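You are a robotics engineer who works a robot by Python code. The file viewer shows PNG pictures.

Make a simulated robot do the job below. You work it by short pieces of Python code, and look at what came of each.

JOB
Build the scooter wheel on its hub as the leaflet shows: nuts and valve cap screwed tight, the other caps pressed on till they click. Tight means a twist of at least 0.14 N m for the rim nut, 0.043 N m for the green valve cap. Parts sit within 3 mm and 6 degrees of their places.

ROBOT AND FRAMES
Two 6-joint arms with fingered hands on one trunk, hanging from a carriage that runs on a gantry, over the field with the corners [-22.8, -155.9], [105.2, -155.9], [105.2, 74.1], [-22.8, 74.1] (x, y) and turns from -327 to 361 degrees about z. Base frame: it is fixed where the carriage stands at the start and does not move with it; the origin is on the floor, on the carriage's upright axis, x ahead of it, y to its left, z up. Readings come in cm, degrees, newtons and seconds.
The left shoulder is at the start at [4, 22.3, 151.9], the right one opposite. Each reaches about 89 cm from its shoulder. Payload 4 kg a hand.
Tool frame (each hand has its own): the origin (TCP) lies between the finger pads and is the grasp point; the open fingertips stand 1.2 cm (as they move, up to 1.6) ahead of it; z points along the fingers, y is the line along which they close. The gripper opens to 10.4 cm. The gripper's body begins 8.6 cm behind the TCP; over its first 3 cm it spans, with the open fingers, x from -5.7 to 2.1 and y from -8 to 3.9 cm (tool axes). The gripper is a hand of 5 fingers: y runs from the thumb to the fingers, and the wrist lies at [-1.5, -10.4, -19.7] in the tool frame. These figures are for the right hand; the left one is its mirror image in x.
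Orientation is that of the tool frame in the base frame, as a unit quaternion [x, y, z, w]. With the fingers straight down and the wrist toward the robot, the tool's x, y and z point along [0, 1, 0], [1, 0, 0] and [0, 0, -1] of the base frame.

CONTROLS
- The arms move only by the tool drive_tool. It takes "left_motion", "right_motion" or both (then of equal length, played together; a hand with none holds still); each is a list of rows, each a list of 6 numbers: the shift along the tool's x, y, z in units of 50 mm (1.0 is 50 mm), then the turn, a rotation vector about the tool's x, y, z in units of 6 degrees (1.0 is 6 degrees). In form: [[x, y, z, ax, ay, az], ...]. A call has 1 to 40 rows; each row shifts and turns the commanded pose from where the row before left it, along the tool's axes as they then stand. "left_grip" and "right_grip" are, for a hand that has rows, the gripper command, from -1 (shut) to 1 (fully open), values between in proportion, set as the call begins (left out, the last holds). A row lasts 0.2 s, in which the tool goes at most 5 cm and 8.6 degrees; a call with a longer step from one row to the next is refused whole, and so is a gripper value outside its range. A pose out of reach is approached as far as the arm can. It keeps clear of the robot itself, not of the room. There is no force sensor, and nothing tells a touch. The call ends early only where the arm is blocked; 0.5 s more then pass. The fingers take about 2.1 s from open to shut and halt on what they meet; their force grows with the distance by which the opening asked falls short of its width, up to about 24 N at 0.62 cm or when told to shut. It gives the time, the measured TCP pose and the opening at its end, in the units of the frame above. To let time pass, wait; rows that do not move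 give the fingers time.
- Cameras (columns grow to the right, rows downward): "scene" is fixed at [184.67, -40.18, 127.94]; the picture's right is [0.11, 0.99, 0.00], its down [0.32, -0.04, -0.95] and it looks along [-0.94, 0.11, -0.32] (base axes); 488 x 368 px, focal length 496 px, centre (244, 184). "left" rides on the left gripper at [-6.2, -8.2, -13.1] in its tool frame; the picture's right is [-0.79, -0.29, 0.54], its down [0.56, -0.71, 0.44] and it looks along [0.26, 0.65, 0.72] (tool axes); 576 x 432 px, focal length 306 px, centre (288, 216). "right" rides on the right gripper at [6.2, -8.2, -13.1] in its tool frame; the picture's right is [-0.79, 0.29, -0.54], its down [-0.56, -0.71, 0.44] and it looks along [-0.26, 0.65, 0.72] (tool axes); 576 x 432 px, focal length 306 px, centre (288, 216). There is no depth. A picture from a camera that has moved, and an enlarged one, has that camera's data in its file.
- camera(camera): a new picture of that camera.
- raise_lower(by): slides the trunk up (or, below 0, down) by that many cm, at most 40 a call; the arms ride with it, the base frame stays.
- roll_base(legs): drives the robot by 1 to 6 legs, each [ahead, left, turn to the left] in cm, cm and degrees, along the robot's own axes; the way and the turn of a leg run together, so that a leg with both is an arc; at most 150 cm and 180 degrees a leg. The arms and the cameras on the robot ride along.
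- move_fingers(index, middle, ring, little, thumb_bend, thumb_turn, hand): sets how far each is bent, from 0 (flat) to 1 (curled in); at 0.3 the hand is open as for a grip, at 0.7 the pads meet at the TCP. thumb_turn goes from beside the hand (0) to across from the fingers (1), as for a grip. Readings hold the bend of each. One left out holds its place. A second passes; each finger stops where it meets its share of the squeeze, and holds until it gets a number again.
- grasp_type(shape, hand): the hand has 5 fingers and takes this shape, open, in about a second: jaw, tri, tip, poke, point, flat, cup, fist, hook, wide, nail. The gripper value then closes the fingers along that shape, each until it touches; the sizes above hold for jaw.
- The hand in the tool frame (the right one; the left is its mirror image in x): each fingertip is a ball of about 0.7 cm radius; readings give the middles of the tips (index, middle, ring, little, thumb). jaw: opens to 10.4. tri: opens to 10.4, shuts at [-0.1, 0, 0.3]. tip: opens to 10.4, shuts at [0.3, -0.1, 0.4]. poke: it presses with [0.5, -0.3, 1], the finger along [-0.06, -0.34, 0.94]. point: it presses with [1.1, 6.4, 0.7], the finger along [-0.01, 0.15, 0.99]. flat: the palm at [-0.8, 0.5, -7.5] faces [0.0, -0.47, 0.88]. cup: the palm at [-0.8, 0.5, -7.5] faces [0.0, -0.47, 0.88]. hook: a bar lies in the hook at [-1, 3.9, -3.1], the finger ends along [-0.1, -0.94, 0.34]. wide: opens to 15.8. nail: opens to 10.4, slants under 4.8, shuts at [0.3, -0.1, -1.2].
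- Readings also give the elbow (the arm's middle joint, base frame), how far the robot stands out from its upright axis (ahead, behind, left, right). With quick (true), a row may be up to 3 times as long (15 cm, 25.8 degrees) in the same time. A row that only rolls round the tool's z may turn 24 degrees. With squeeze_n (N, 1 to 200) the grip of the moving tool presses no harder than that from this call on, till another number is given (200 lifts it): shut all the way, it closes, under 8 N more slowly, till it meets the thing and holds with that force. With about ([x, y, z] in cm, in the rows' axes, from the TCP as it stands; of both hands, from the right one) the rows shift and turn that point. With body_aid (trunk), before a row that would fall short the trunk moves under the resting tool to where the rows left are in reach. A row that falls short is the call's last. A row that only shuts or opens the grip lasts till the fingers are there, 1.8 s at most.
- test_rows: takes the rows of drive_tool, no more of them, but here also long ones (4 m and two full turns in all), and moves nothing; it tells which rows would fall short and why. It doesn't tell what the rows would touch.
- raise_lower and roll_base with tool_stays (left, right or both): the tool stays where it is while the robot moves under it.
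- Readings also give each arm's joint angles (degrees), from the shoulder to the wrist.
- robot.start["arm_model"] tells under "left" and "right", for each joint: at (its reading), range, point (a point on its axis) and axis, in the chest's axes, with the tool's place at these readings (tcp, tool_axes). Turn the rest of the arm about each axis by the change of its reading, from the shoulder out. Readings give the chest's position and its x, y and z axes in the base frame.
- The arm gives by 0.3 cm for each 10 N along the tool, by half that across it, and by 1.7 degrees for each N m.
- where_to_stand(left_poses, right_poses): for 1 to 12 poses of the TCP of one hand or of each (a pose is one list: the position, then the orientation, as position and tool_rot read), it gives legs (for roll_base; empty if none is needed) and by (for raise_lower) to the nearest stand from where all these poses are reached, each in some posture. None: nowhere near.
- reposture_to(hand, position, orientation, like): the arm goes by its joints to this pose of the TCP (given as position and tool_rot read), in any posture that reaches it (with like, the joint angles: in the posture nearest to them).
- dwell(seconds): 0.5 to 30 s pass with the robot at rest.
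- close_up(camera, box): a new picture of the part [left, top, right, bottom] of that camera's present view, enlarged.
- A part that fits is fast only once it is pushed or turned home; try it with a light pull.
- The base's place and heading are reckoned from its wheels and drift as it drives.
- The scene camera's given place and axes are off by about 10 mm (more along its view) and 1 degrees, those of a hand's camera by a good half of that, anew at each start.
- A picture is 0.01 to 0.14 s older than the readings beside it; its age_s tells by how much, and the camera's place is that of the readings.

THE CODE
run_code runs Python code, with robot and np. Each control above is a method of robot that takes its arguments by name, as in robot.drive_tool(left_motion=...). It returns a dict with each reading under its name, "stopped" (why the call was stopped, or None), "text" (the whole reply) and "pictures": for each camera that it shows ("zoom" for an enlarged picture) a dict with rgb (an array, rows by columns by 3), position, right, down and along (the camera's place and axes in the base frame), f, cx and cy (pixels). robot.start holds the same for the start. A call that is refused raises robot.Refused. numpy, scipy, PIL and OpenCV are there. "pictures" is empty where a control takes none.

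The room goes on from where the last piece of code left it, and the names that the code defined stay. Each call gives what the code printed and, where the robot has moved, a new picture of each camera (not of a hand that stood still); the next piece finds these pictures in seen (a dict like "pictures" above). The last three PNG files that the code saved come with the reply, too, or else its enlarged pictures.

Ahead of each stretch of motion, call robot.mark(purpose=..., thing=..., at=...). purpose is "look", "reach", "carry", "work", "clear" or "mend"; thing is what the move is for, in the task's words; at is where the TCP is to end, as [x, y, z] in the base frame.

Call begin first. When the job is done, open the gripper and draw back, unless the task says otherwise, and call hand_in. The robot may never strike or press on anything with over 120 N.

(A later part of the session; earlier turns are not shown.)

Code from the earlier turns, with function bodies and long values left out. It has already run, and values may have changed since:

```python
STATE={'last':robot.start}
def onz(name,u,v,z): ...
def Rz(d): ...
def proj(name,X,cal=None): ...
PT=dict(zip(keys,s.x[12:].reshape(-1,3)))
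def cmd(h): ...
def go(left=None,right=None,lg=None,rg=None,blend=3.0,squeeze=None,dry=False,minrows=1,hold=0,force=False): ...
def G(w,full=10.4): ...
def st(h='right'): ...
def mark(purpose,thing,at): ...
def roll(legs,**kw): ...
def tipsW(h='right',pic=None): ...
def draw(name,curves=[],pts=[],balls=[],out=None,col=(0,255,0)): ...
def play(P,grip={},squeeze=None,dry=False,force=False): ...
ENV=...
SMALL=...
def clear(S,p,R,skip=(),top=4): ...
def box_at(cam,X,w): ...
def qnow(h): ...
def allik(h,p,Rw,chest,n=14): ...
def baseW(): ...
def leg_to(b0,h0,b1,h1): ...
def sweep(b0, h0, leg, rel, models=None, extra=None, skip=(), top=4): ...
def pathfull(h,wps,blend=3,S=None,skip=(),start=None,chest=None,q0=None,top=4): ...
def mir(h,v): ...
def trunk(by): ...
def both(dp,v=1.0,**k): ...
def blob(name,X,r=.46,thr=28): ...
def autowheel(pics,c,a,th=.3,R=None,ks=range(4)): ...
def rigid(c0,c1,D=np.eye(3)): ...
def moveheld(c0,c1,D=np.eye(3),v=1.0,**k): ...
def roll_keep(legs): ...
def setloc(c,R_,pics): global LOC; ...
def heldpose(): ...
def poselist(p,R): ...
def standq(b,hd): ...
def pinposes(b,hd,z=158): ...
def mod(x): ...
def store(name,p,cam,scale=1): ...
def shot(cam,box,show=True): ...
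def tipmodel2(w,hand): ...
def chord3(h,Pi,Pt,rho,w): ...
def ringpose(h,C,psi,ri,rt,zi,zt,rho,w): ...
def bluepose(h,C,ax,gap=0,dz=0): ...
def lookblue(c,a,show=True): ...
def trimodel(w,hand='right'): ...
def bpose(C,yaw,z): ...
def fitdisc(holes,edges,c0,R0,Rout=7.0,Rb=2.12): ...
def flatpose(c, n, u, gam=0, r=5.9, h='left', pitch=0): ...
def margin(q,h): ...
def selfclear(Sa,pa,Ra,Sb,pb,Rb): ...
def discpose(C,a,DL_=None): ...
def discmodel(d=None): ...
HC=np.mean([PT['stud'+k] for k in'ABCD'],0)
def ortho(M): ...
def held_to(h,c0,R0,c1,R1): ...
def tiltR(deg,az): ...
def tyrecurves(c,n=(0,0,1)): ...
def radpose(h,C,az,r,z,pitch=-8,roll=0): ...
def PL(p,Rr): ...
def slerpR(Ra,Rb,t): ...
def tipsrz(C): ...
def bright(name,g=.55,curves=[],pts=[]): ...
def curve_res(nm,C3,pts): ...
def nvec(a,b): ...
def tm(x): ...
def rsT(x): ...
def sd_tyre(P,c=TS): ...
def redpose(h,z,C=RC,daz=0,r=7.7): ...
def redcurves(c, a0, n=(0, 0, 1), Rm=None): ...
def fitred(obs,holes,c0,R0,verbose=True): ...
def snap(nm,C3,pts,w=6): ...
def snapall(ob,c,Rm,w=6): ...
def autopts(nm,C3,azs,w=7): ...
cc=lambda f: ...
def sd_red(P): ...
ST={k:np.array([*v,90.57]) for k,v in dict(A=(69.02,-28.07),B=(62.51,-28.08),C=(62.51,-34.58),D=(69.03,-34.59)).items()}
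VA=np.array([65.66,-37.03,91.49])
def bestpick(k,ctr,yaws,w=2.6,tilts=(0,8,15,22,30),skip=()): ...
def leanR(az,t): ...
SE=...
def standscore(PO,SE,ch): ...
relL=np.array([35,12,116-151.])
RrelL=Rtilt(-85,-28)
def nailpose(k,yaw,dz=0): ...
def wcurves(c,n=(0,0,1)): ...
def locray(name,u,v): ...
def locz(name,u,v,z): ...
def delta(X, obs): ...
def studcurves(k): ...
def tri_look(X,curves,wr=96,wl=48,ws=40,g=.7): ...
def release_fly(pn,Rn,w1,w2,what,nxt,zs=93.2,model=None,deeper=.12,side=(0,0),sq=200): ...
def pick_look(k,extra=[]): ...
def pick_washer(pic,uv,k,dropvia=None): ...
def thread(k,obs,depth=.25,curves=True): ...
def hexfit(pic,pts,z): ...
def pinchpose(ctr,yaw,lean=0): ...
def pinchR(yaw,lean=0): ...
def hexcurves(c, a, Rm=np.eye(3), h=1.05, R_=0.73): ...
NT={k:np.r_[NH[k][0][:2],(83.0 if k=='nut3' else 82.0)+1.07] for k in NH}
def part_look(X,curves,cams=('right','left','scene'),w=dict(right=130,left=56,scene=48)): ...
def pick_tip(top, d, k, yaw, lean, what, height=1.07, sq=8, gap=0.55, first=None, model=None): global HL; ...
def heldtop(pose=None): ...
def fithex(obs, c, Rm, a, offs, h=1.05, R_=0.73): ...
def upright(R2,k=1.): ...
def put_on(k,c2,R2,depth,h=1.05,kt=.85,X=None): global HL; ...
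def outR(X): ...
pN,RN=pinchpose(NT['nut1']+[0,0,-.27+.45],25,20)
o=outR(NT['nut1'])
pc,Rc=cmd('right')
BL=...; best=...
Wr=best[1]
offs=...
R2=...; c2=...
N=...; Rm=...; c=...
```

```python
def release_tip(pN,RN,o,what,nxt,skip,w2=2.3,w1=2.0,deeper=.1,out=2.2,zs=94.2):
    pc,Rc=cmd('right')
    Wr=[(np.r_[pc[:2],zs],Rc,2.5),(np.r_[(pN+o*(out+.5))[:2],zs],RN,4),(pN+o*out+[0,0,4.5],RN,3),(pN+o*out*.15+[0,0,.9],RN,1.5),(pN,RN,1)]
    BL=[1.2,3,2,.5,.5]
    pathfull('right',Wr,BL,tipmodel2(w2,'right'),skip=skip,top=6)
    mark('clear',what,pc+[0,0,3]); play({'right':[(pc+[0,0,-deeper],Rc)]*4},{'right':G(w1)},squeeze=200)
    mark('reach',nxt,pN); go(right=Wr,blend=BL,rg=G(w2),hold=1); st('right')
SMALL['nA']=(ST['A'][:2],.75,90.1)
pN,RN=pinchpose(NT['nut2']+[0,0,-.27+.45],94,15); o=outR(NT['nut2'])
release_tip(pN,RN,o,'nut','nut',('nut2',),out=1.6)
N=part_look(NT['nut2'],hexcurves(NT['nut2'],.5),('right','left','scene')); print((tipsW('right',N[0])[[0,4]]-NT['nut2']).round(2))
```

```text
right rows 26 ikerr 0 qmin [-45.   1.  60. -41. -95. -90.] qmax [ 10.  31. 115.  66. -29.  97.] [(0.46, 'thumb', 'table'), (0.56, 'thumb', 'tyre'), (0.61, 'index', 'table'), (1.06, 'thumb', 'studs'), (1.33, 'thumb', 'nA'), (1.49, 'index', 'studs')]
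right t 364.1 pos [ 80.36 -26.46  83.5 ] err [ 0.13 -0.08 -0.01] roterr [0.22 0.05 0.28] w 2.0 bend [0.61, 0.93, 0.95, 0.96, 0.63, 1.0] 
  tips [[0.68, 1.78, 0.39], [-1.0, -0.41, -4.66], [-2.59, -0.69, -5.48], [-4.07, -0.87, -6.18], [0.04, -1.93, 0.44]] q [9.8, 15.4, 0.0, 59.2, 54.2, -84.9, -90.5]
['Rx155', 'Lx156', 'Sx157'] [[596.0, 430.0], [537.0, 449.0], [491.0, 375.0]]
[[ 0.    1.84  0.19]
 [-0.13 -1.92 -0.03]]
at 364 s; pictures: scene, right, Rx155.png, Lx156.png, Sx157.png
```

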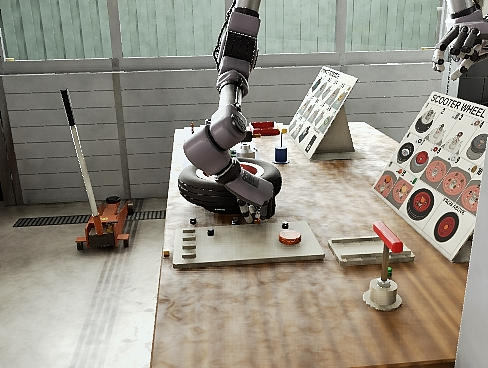

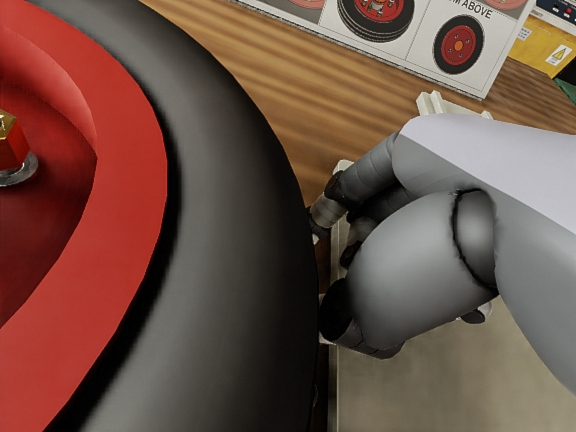

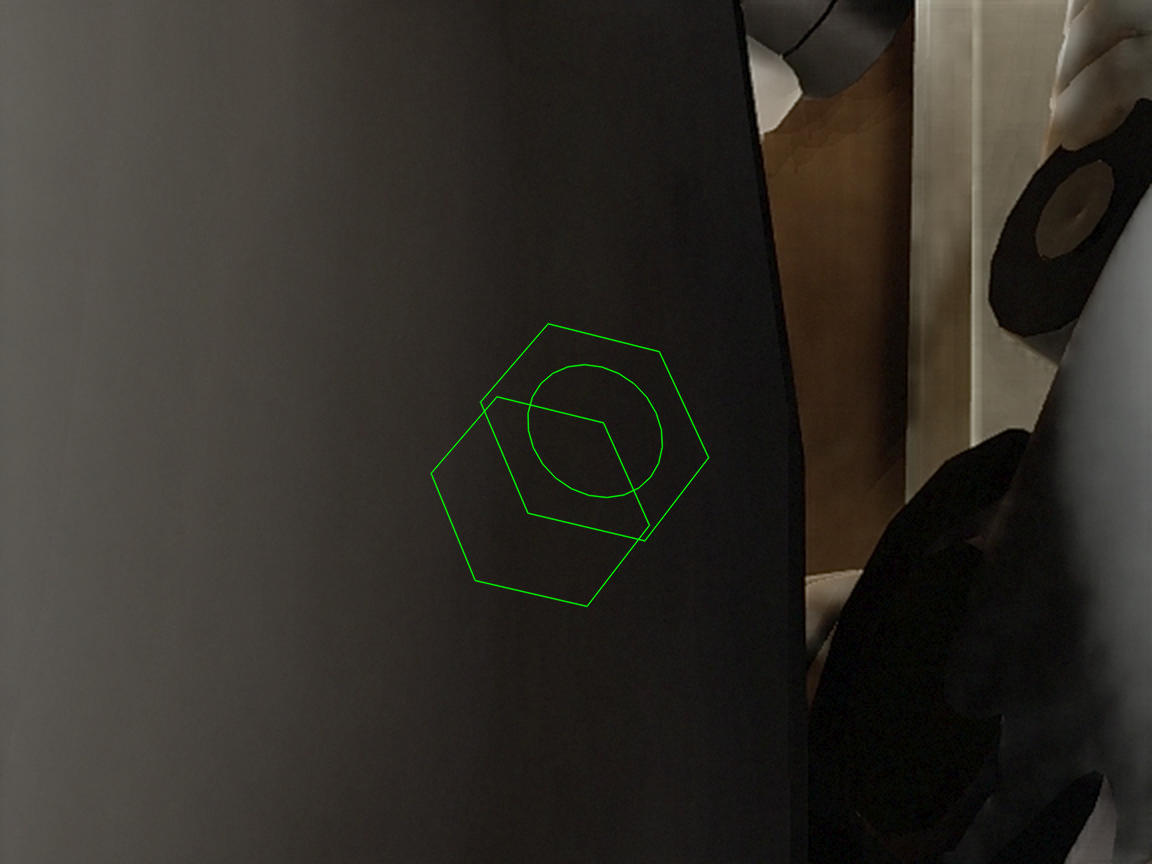

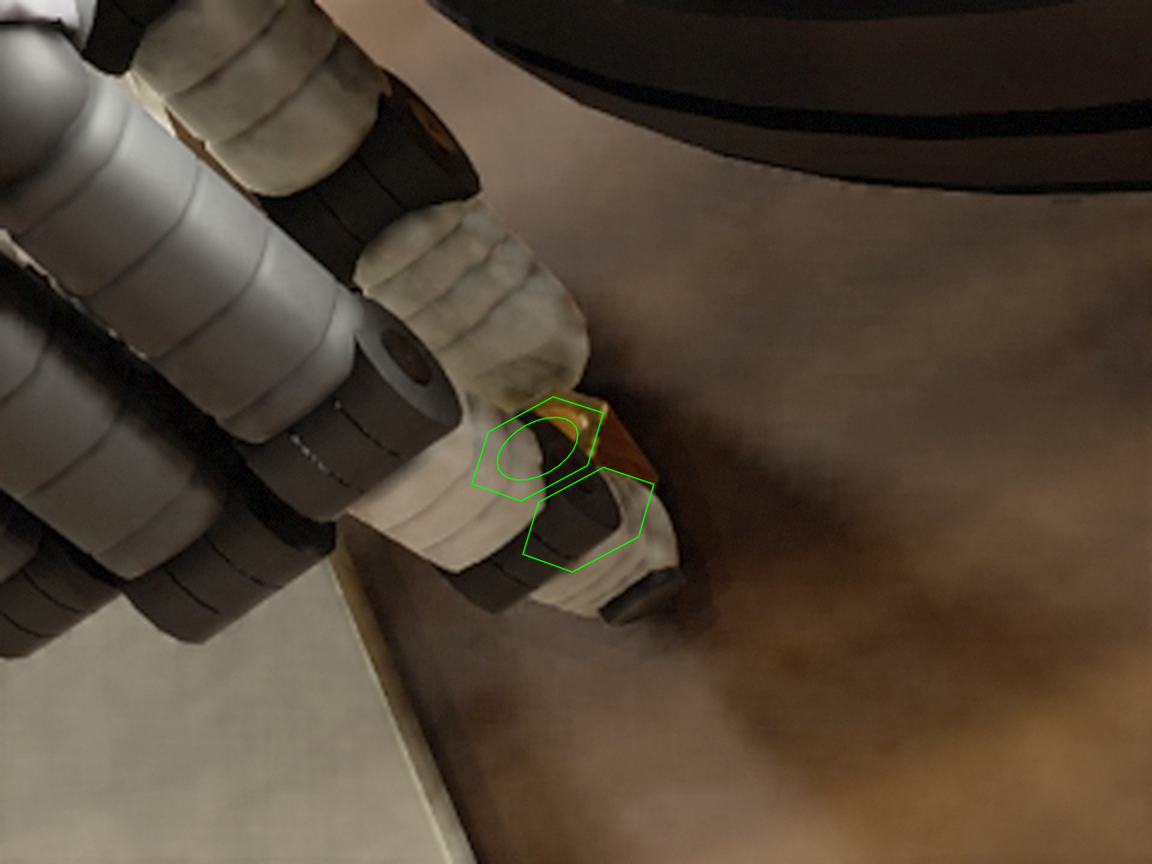

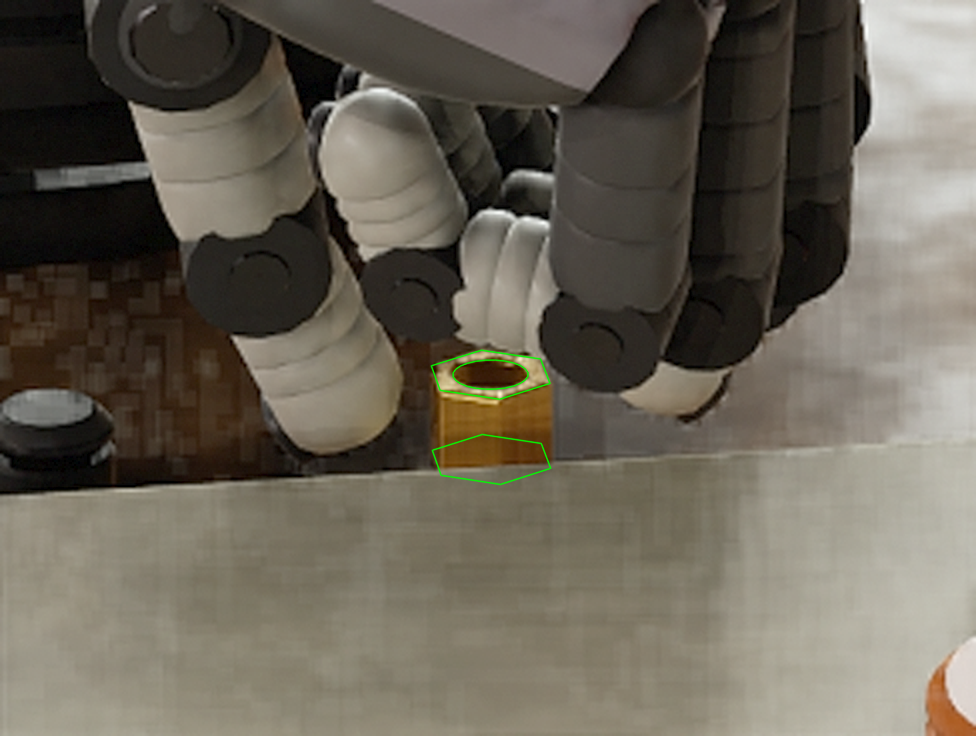

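```python
SMALL.pop('nut2')
c,Rm=pick_tip(NT['nut2'],[.03,.03,-.35],'B',45,15,'nut',first=o*2.2+[0,0,4.0])
N=part_look(ST['B']+[0,0,.8],hexcurves(c,.5,Rm)+studcurves('B')); print([proj(n,c).round().tolist() for n in N],[proj(n,ST['B']).round().tolist() for n in N])
```

```text
right t 367.0 pos [ 80.37 -26.6   83.22] err [ 0.11 -0.25  0.06] roterr [-0.27 -0.02  0.12] w 0.66 bend [0.7, 1.0, 1.0, 1.0, 0.65, 1.0] 
  tips [[0.59, 0.68, 0.41], [-1.04, -0.32, -5.68], [-2.8, -0.6, -6.47], [-4.27, -0.77, -6.95], [-0.04, -1.52, 0.28]] q [10.2, 15.3, 0.0, 58.4, 53.7, -84.5, -90.8]
right rows 12 ikerr 0 qmin [-51.  15.  60.  54. -91. -90.] qmax [ 10.  42. 119.  69. -31. -30.] [(0.19, 'part', 'studs'), (0.65, 'thumb', 'tyre'), (0.85, 'thumb', 'studs'), (0.94, 'index', 'studs')]
right t 370.1 pos [ 62.68 -28.38  92.09] err [-0.11 -0.05 -0.19] roterr [-0.22 -0.16  0.11] w 0.66 bend [0.69, 0.99, 1.0, 1.0, 0.66, 1.0] 
  tips [[0.64, 0.83, 0.42], [-0.99, -0.44, -5.51], [-2.67, -0.64, -6.3], [-4.18, -0.87, -6.78], [0.12, -1.52, 0.3]] q [-49.2, 38.5, 0.0, 114.8, 65.9, -32.8, -34.7]
['Rx158', 'Lx159', 'Sx160'] [[566.0, 415.0], [501.0, 460.0], [497.0, 377.0]]
[[611.0, 358.0], [462.0, 390.0], [496.0, 315.0]] [[526.0, 467.0], [538.0, 529.0], [499.0, 437.0]]
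at 370 s; pictures: scene, right, Rx158.png, Lx159.png, Sx160.png
```

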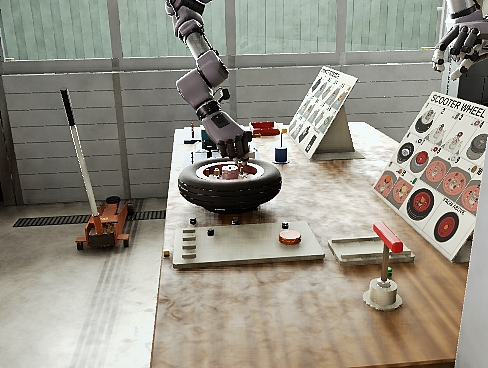

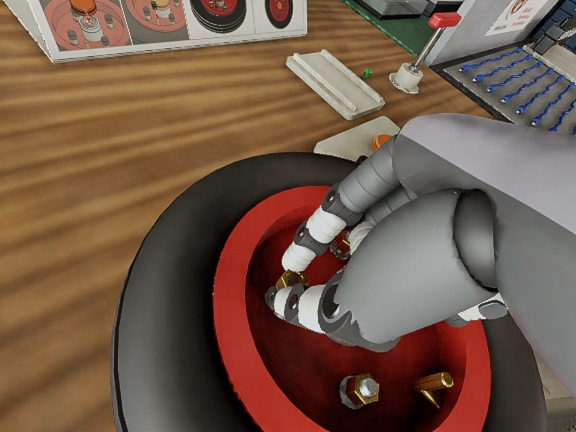

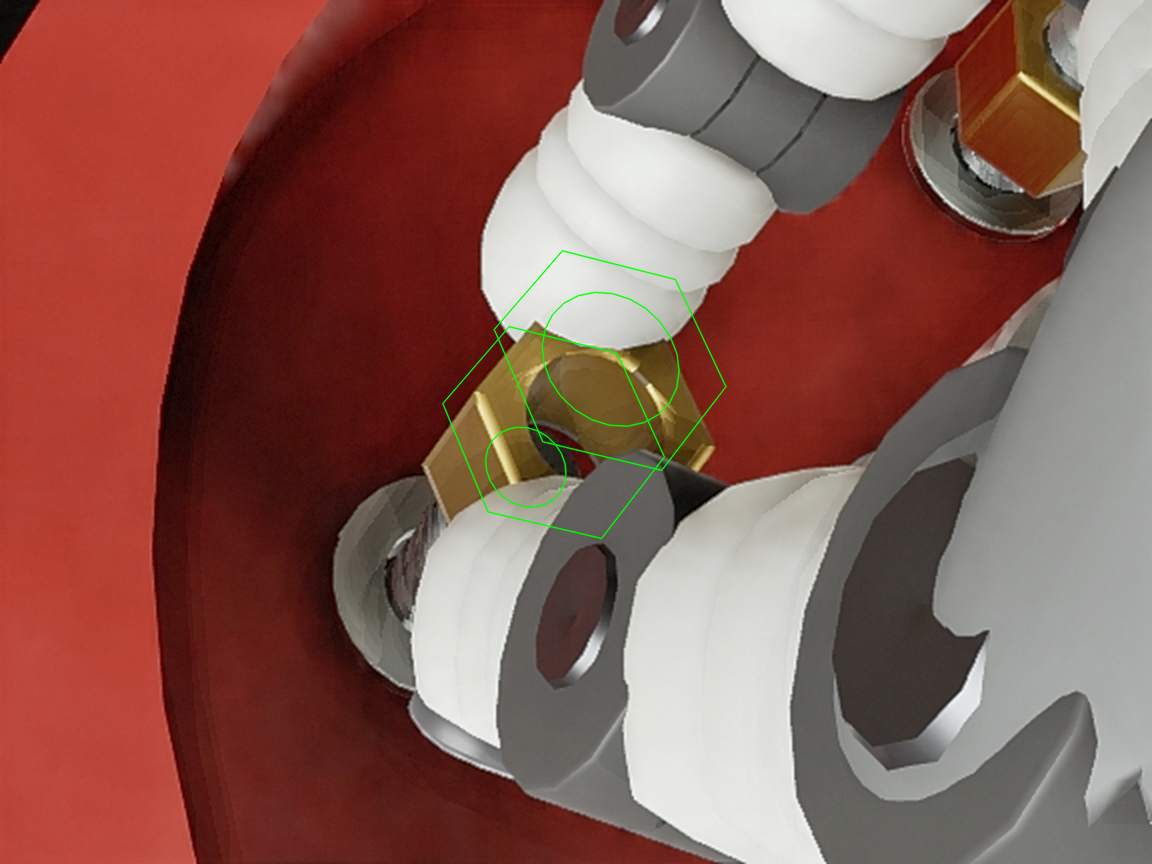

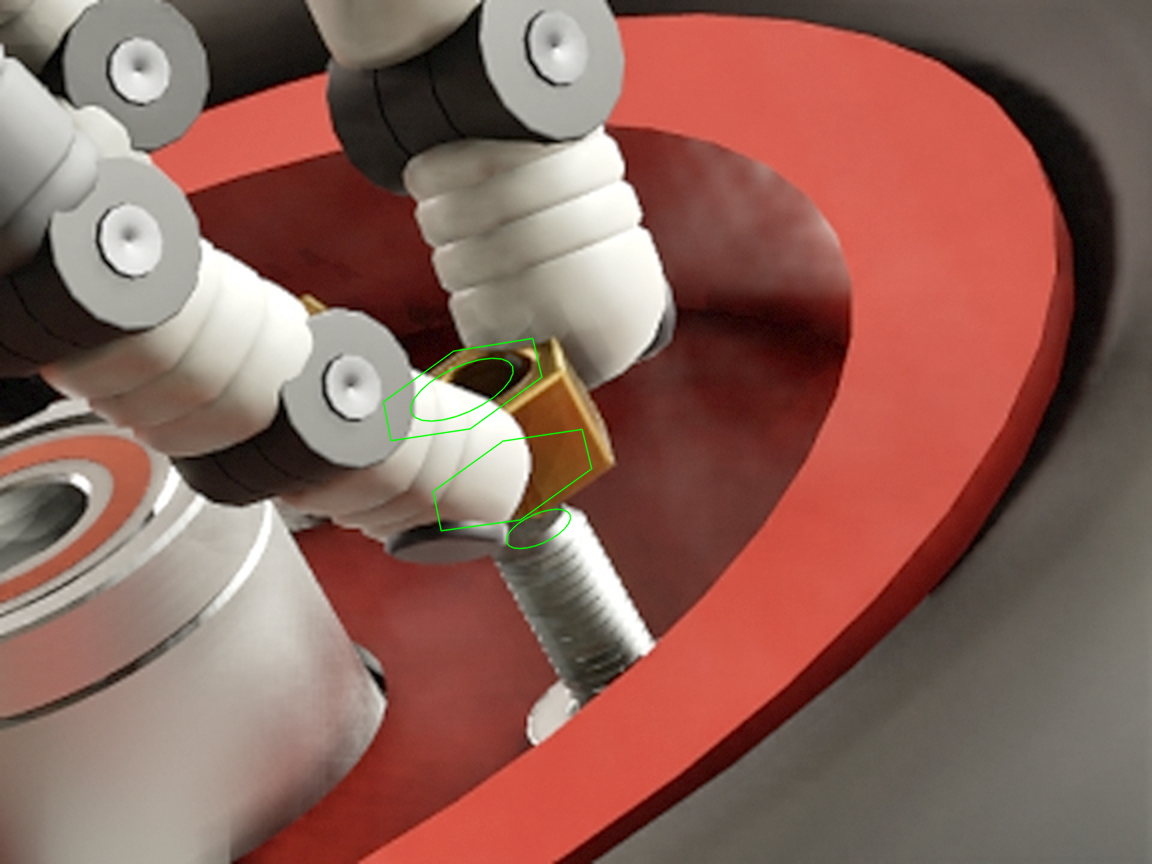

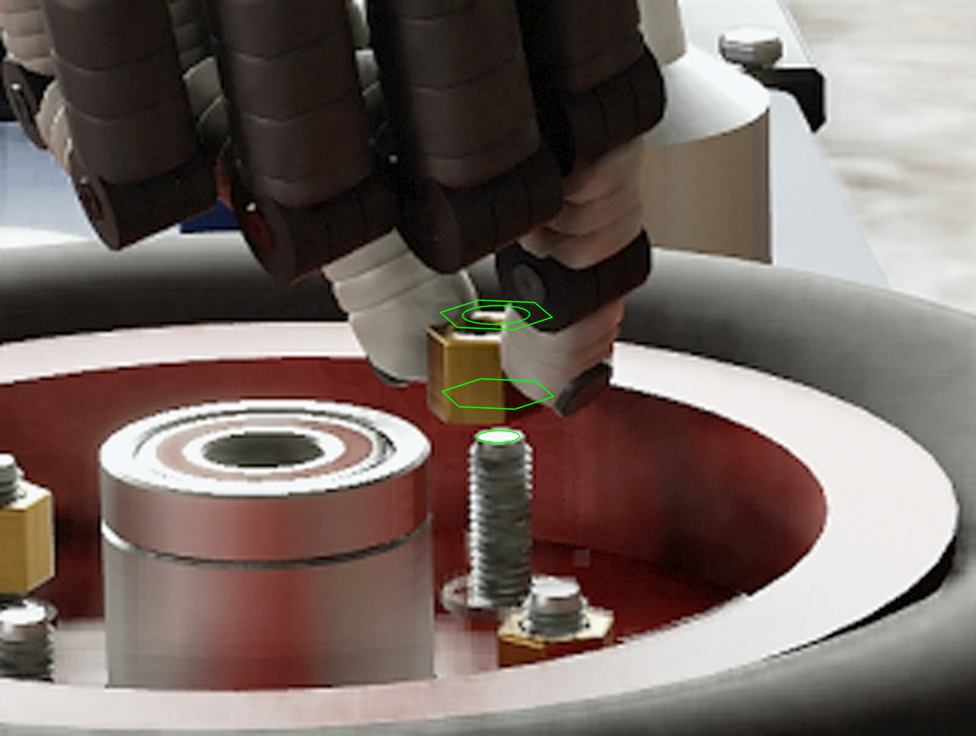

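```python
offs={'Rx158':np.array([537,467])-proj('Rx158',ST['B']),'Lx159':np.array([535,527])-proj('Lx159',ST['B']),'Sx160':np.array([500,437])-proj('Sx160',ST['B'])}
c2,R2=fithex([('Rx158','t',535,322),('Rx158','t',666,340),('Rx158','t',715,449),('Rx158','t',475,393),('Rx158','b',422,467),('Lx159','t',553,340),('Lx159','t',566,372),('Lx159','b',614,461),('Lx159','c',484,382),('Sx160','t',428,327),('Sx160','t',446,341),('Sx160','b',429,406),('Sx160','b',447,422),('Sx160','b',503,421)],c+[-.2,-.2,-.15],Rm,.5,offs)
if np.linalg.norm((c2-c)[:2])<.6:
    c,Rm=put_on('B',c2,R2,.5)
    N=part_look(ST['B']+[0,0,.2],hexcurves(c,.5,Rm)+studcurves('B'),('left','scene'))
```

```text
top [ 62.26 -28.27  91.96] bottom [ 62.25 -28.26  90.91] tilt [ 0.3 -0.6] turn 2.0 res [ 2.2 -1.6 -0.5 -0.5  0.2 -0.7  1.4  0.3  1.5 -0.3  0.7 -1.4  0.5 -0.2  1.2  0.5  0.7  1.1 -0.8  0.  -0.5  0.3 -0.2 -0.1  0.  -0.4  0.1  0.4  0.1  0.   0.2]
right t 371.3 pos [ 62.92 -28.15  91.31] err [-0.1  -0.01 -0.14] roterr [-0.03 -0.25  0.15] w 0.67 bend [0.69, 0.99, 1.0, 1.0, 0.66, 1.0] 
  tips [[0.64, 0.83, 0.42], [-0.99, -0.44, -5.51], [-2.67, -0.64, -6.3], [-4.18, -0.87, -6.78], [0.12, -1.52, 0.3]] q [-47.9, 36.2, 0.0, 113.7, 64.7, -33.8, -36.0]
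['Lx161', 'Sx162'] [[509.0, 449.0], [498.0, 381.0]]
at 371 s; pictures: scene, right, Lx161.png, Sx162.png
```

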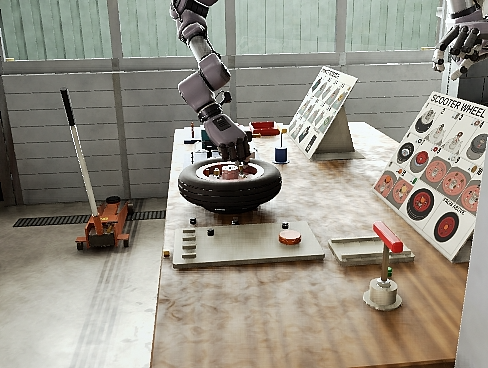

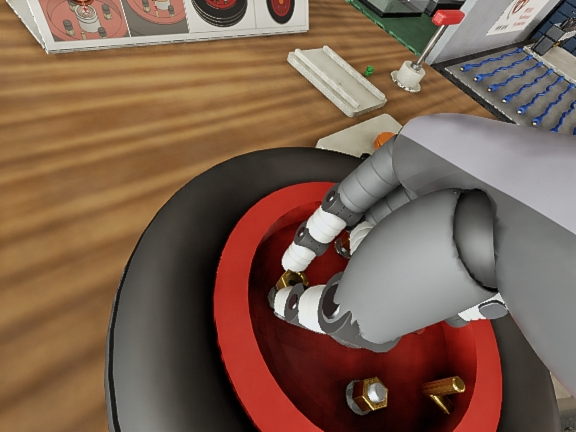

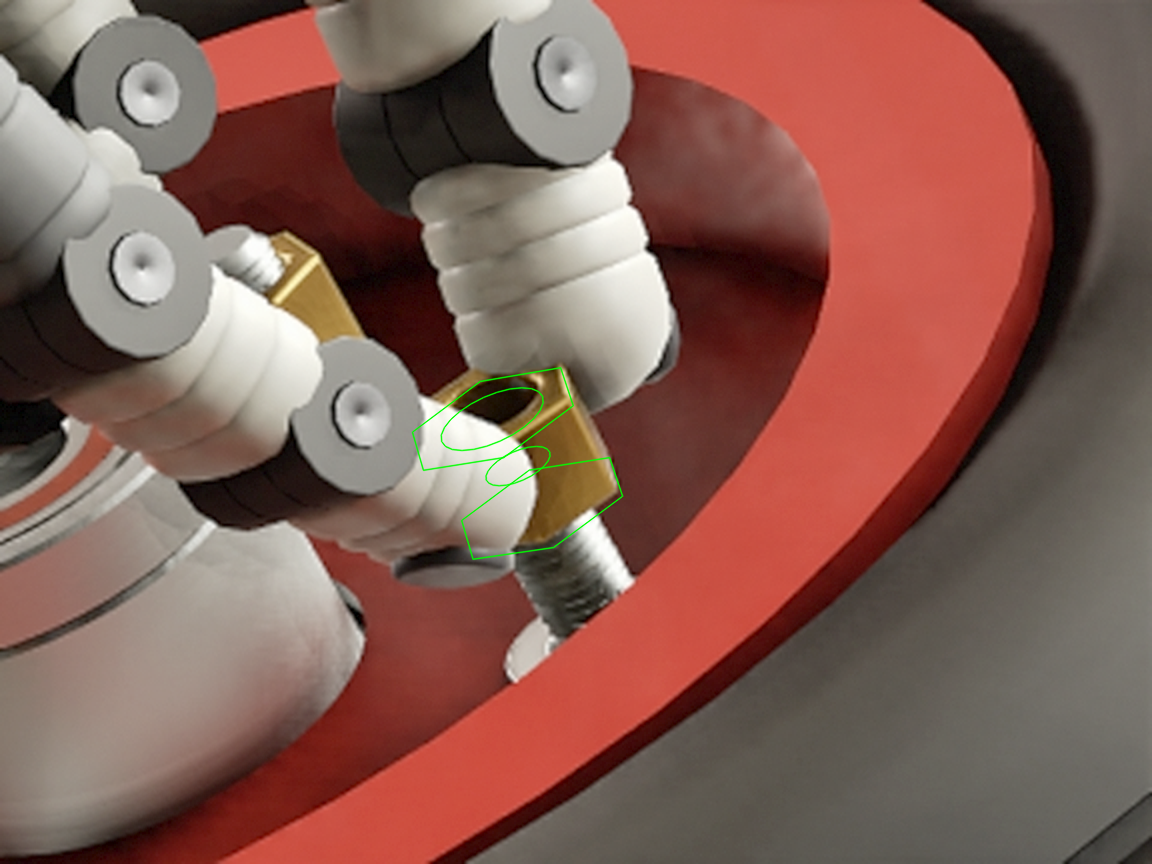

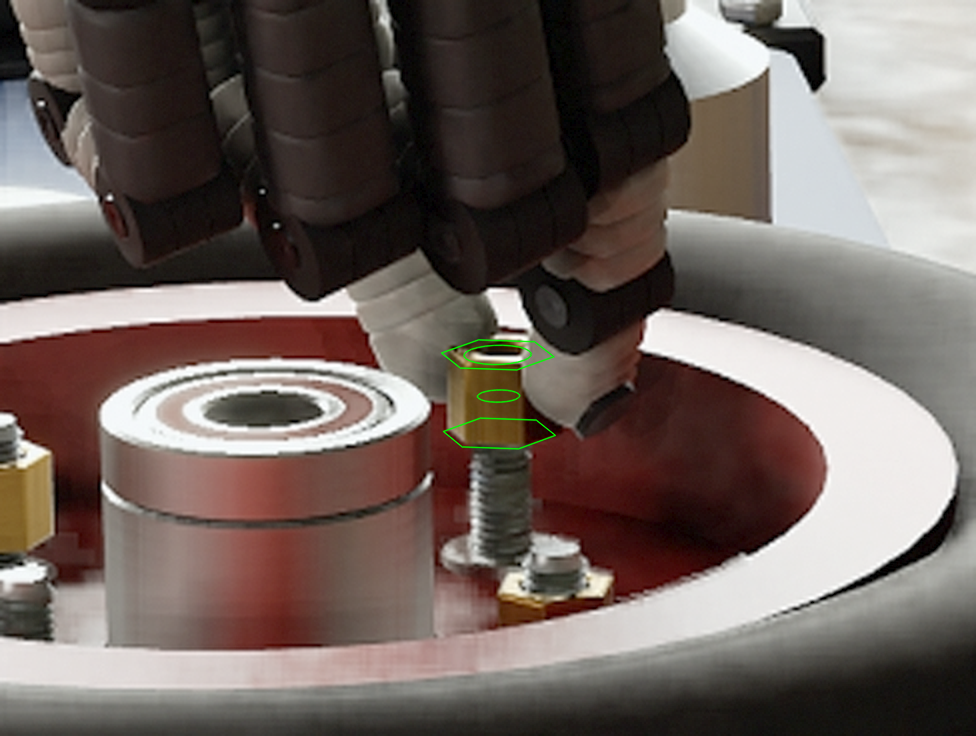

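```python
N4=np.array([93.54,-46.77,82.64]); SMALL['nut4']=(N4[:2],.8,83.3); SMALL['nB']=(ST['B'][:2],.75,90.1)
print(ENV['table'](np.array([[93,-48.45,82.],[93,-47.45,83]])))
for L in(65,72,80):
    p,Rr=pinchpose(N4+[0,-.05,.03],0,L); print(L,clear(tipmodel2(2.4,'right'),p,Rr,('nut4',),6),(p+Rr@[-1.5,-10.4,-19.7]).round(1))
L4=72
POp={'pick':pinchpose(N4,0,L4),'pre':pinchpose(N4+[0,-1,3],0,L4)}; POd={'D':pinchpose(ST['D']+[0,0,.1],30,L4-90),'Dup':pinchpose(ST['D']+[0,0,3.5],30,L4-90)}
print([(y,clear(tipmodel2(2.2,'right'),*pinchpose(ST['D']+[0,0,.05],y,L4-90),('studs',),1)) for y in(20,25,30,35,55,60,65,70)])
SE.update(pick=[-1,31,60,97,-51,-23],pre=[-1,31,60,97,-51,-23],D=[-48,16,129,37,-59,-55],Dup=[-48,16,129,37,-59,-55])
relLp=(relL,RrelL,qnow('left')); res=[]
for bx in(52,56,60):
  for by in(-10,-14,-18):
    for hd in(0,12,24):
        zs=[z for z in(138,141,144,147,150) if min(standscore(POp,SE,(bx,by,z,hd)).values())>6]
        zd=[z for z in(144,147,150,153,156,159) if min(standscore(POd,SE,(bx,by,z,hd)).values())>4]
        if zs and zd: res.append((min(zd)-max(zs),bx,by,hd,max(zs),min(zd),sweep(np.array([bx,by,max(zs)],float),hd,[0,0,0],{'left':relLp},{'left':trimodel(3,'left')},top=1)))
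for r_ in sorted(res)[:12]: print(r_)
```

```text
[1.   1.02]
65 [(-0.01, 'index', 'table'), (0.02, 'thumb', 'table'), (0.6, 'thumb', 'tray'), (0.88, 'index', 'tray'), (2.29, 'curl', 'table'), (2.52, 'thumb', 'ribs')] [ 81.8 -63.9  91.7]
72 [(-0.02, 'index', 'table'), (0.04, 'thumb', 'table'), (0.62, 'thumb', 'tray'), (0.88, 'index', 'tray'), (2.19, 'curl', 'table'), (2.54, 'thumb', 'ribs')] [ 81.8 -64.8  89.6]
80 [(-0.03, 'index', 'table'), (0.05, 'thumb', 'table'), (0.64, 'thumb', 'tray'), (0.88, 'index', 'tray'), (2.09, 'curl', 'table'), (2.56, 'thumb', 'ribs')] [ 81.8 -65.6  87. ]
[(20, [(0.44, 'index', 'red')]), (25, [(0.58, 'index', 'red')]), (30, [(0.65, 'thumb', 'valve')]), (35, [(0.41, 'thumb', 'valve')]), (55, [(-0.09, 'thumb', 'valve')]), (60, [(-0.05, 'thumb', 'valve')]), (65, [(0.06, 'thumb', 'valve')]), (70, [(0.23, 'thumb', 'valve')])]
at 371 s; pictures: none, as the robot has not moved
```

```python
for ch in((56,-14,141,0),(60,-18,144,12),(52,-14,138,12),(64,-22,147,0)):
    print(ch,'pick',allik('right',*POp['pick'],ch,12))
for ch in((56,-14,153,0),(56,-10,156,0),(52,-14,153,12),(52,-8,150,0),(46.4,3.2,151,0)):
    print(ch,'D',allik('right',*POd['D'],ch,12),allik('right',*POd['Dup'],ch,12))
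```

```text
(56, -14, 141, 0) pick [[-4, 33, 60, 118, -58, -21], [-1, 26, 35, -57, 66, 135]]
(60, -18, 144, 12) pick [[-19, 25, 44, -37, 60, 125], [-21, 35, 61, 143, -51, -39]]
(52, -14, 138, 12) pick [[-15, 33, 48, -39, 58, 137], [-17, 44, 66, 141, -49, -26]]
(64, -22, 147, 0) pick [[-10, 17, 36, -54, 63, 124], [-13, 24, 61, 119, -54, -33]]
(56, -14, 153, 0) D [[-55, 7, 99, -146, -4, 131]] [[-59, 5, 104, -130, -3, 114]]
(56, -10, 156, 0) D [[-52, -7, 101, 12, -2, -40], [-51, -7, 97, -9, 2, -19], [-52, 13, 105, 151, 6, -159], [-51, 13, 93, -153, -6, 145]] [[-56, 16, 112, 154, 10, -161], [-55, 14, 99, -137, -5, 129], [-55, -7, 101, -27, 2, -1], [-56, -8, 109, 10, -6, -40]]
(52, -14, 153, 12) D [[-57, 6, 114, 137, 16, -145], [-55, 3, 95, -121, -12, 112]] [[-59, 2, 102, -111, -11, 100], [-60, 8, 121, 142, 19, -149]]
(52, -8, 150, 0) D [[-53, 23, 117, 163, 18, -162], [-53, 4, 102, -67, -2, 49], [-53, 11, 101, -95, -3, 84], [-53, -5, 113, 1, -13, -27]] [[-56, -5, 121, 2, -17, -29], [-57, 27, 125, 161, 23, -158]]
(46.4, 3.2, 151, 0) D [[-45, 19, 102, -11, -9, 8], [-46, 33, 92, -102, -3, 113]] [[-49, 22, 109, -16, -13, 16], [-50, 49, 116, 162, 22, -136]]
at 371 s; pictures: none, as the robot has not moved
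```

```python
L4=82
print([(y,clear(tipmodel2(2.2,'right'),*pinchpose(ST['D']+[0,0,.05],y,L4-90),('studs',),1)) for y in(50,55,60,65,70)])
POp={'pick':pinchpose(N4,0,L4),'pre':pinchpose(N4+[0,-1,3],0,L4)}; POd={'D':pinchpose(ST['D']+[0,0,.1],62,L4-90),'Dup':pinchpose(ST['D']+[0,0,3.5],62,L4-90)}
SE.update(pick=[-4,33,60,118,-58,-21],pre=[-4,33,60,118,-58,-21]); res=[]
for bx in(52,56,60):
  for by in(-6,-10,-14,-18):
    for hd in(0,12):
        zs=[z for z in(135,138,141,144,147,150) if min(standscore(POp,SE,(bx,by,z,hd)).values())>6]
        zd=[z for z in(144,147,150,153,156,159) if min(standscore(POd,SE,(bx,by,z,hd)).values())>4]
        if zs and zd: res.append((min(zd)-max(zs),bx,by,hd,max(zs),min(zd),sweep(np.array([bx,by,max(zs)],float),hd,[0,0,0],{'left':relLp},{'left':trimodel(3,'left')},top=1)))
for r_ in sorted(res)[:12]: print(r_)
```

```text
[(50, [(0.07, 'thumb', 'valve')]), (55, [(0.1, 'thumb', 'valve')]), (60, [(0.19, 'thumb', 'valve')]), (65, [(0.34, 'thumb', 'valve')]), (70, [(0.52, 'thumb', 'red')])]
(6, 52, -18, 0, 141, 147, [(0.42, 'left', 'forearm', 'leaflet')])
(6, 52, -18, 12, 141, 147, [(0.12, 'left', 'wrist', 'leaflet')])
(6, 52, -14, 0, 138, 144, [(-4.02, 'left', 'forearm', 'leaflet')])
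(6, 56, -18, 0, 141, 147, [(-1.17, 'left', 'forearm', 'leaflet')])
(6, 56, -14, 0, 141, 147, [(-3.37, 'left', 'forearm', 'leaflet')])
(9, 52, -10, 0, 135, 144, [(-7.89, 'left', 'forearm', 'leaflet')])
(9, 56, -18, 12, 144, 153, [(0.91, 'left', 'forearm', 'leaflet')])
(9, 60, -18, 0, 144, 153, [(0.28, 'left', 'forearm', 'leaflet')])
(12, 52, -14, 12, 138, 150, [(-2.91, 'left', 'forearm', 'leaflet')])
(12, 56, -10, 0, 138, 150, [(-7.37, 'left', 'forearm', 'leaflet')])
(12, 60, -14, 0, 141, 153, [(-4.67, 'left', 'forearm', 'leaflet')])
(15, 52, -10, 12, 138, 153, [(-2.91, 'left', 'forearm', 'leaflet')])
at 371 s; pictures: none, as the robot has not moved
```

```python
POd={'D':pinchpose(ST['D']+[0,0,.1],68,L4-90),'Dup':pinchpose(ST['D']+[0,0,3.5],68,L4-90)}; res=[]
for bx in(46,49,52,55):
  for by in(-20,-23,-26):
    for hd in(0,8,16):
        zs=[z for z in(138,140,142,144,146,148) if min(standscore(POp,SE,(bx,by,z,hd)).values())>8]
        zd=[z for z in(140,142,144,146,148,150,152) if min(standscore(POd,SE,(bx,by,z,hd)).values())>6]
        if zs and zd: res.append((max(0,min(zd)-max(zs)),bx,by,hd,max(zs),min(zd),sweep(np.array([bx,by,max(zs)],float),hd,[0,0,0],{'left':relLp},{'left':trimodel(3,'left')},top=1)))
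for r_ in sorted(res)[:14]: print(r_)
```

```text
(4, 46, -20, 8, 140, 144, [(0.87, 'left', 'wrist', 'leaflet')])
(4, 46, -20, 16, 140, 144, [(-0.88, 'left', 'wrist', 'leaflet')])
(4, 49, -20, 8, 142, 146, [(1.83, 'left', 'wrist', 'leaflet')])
(4, 49, -20, 16, 142, 146, [(1.12, 'left', 'wrist', 'leaflet')])
(6, 52, -20, 8, 142, 148, [(1.83, 'left', 'wrist', 'leaflet')])
(6, 55, -20, 8, 144, 150, [(2.81, 'left', 'forearm', 'leaflet')])
(8, 52, -20, 16, 142, 150, [(1.12, 'left', 'wrist', 'leaflet')])
at 371 s; pictures: none, as the robot has not moved
```

```python
b0,h0=baseW(); b2=np.array([55,-20.5,b0[2]]); h2=8; leg=leg_to(b0,h0,b2,h2); print(leg)
p4,R4=pinchpose(N4,0,L4)
relp=Rz(h2).T@(p4+[0,-1.5,0]-b2); relp[2]=103-b0[2]; relR=Rz(h2).T@R4
pc,Rc=cmd('right'); pT,RT=b0+Rz(h0)@relp,Rz(h0)@relR
Wr=[(np.r_[pc[:2],95.5],Rc,2.5),(pT,RT,4)]
Q=pathfull('right',Wr,2.5,tipmodel2(2.3,'right'),top=5)
rel={'right':(relp,relR,Q[-1]),'left':relLp}; mods={'right':tipmodel2(2.3,'right'),'left':trimodel(3,'left')}
print(sweep(b0,h0,leg,rel,mods,top=3),sweep(np.r_[b2[:2],144],h2,[0,0,0],rel,mods,top=3))
go(right=Wr,blend=2.5,dry=True)
```

```text
[6.89, -24.24, 8.13]
right rows 15 ikerr 0 qmin [-53.  37.  87.  62. -42. -36.] qmax [-26.  56. 120. 147. -25. -19.] [(0.69, 'thumb', 'studs'), (0.88, 'thumb', 'nB'), (1.36, 'index', 'studs'), (1.71, 'thumb', 'red'), (3.06, 'thumb', 'post')]
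[(5.29, 'left', 'thumb', 'leaflet'), (6.11, 'left', 'forearm', 'leaflet'), (6.88, 'right', 'curl', 'tyre')] [(2.81, 'left', 'forearm', 'leaflet'), (3.23, 'left', 'wrist', 'leaflet'), (9.48, 'right', 'curl', 'nut4')]
right 15 {'err': 0, 'jump': np.float64(14.2), 'margin': array([ 14.,  61.,  24.,  17.,  73., 136.]), 'q': array([-26.,  47.,  87., 147., -42., -19.])}
at 371 s; pictures: scene
```

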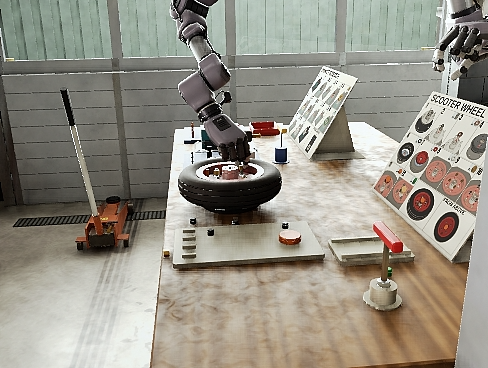

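```python
mark('clear','nut',pc+[0,0,3]); play({'right':[(pc+[0,0,-.1],Rc)]*4},{'right':G(2.0)},squeeze=200)
mark('reach','nut',p4); go(right=Wr,blend=2.5,rg=G(2.5))
b=shot('left',box_at('left',np.r_[HC[:2],89.5],70),False); bright(b,.7)
roll([leg]); trunk(round(144-STATE['last']['chest position'][2],1)); print(baseW()); st('right')
a=shot('right',[0,100,400,432],False); draw(a,pts=[PT[k] for k in ('cap4','cap2','cap3','rib1','rib2','rib3','rib4','rib2b','rib3b','rib4b')]+[N4+[0,0,.64]])
c=shot('left',box_at('left',np.r_[HC[:2],89.5],130),False); draw(c,pts=list(ST.values())+[VA]); print(a,c)
```

```text
base [54.77, -20.52, 7.8] chest [54.84, -20.19, 151.05]
trunk [54.86, -20.4, 144.0] [-61.2, 18.8]
(array([ 54.77, -20.35, 144.  ]), np.float64(7.751734152533883))
right t 379.4 pos [ 93.04 -48.63  95.84] err [-0.02  0.09  0.03] roterr [ 0.1   0.12 -0.14] w 2.24 bend [0.61, 0.93, 0.95, 0.96, 0.61, 1.0] 
  tips [[0.59, 1.8, 0.41], [-1.0, -0.46, -4.73], [-2.62, -0.67, -5.61], [-4.22, -0.9, -6.19], [0.02, -2.14, 0.34]] q [-25.8, 47.1, 0.0, 86.4, 147.2, -42.7, -19.0]
Rx164 Lx165
at 379 s; pictures: scene, right, left, Lx163.png, Rx164.png, Lx165.png
```

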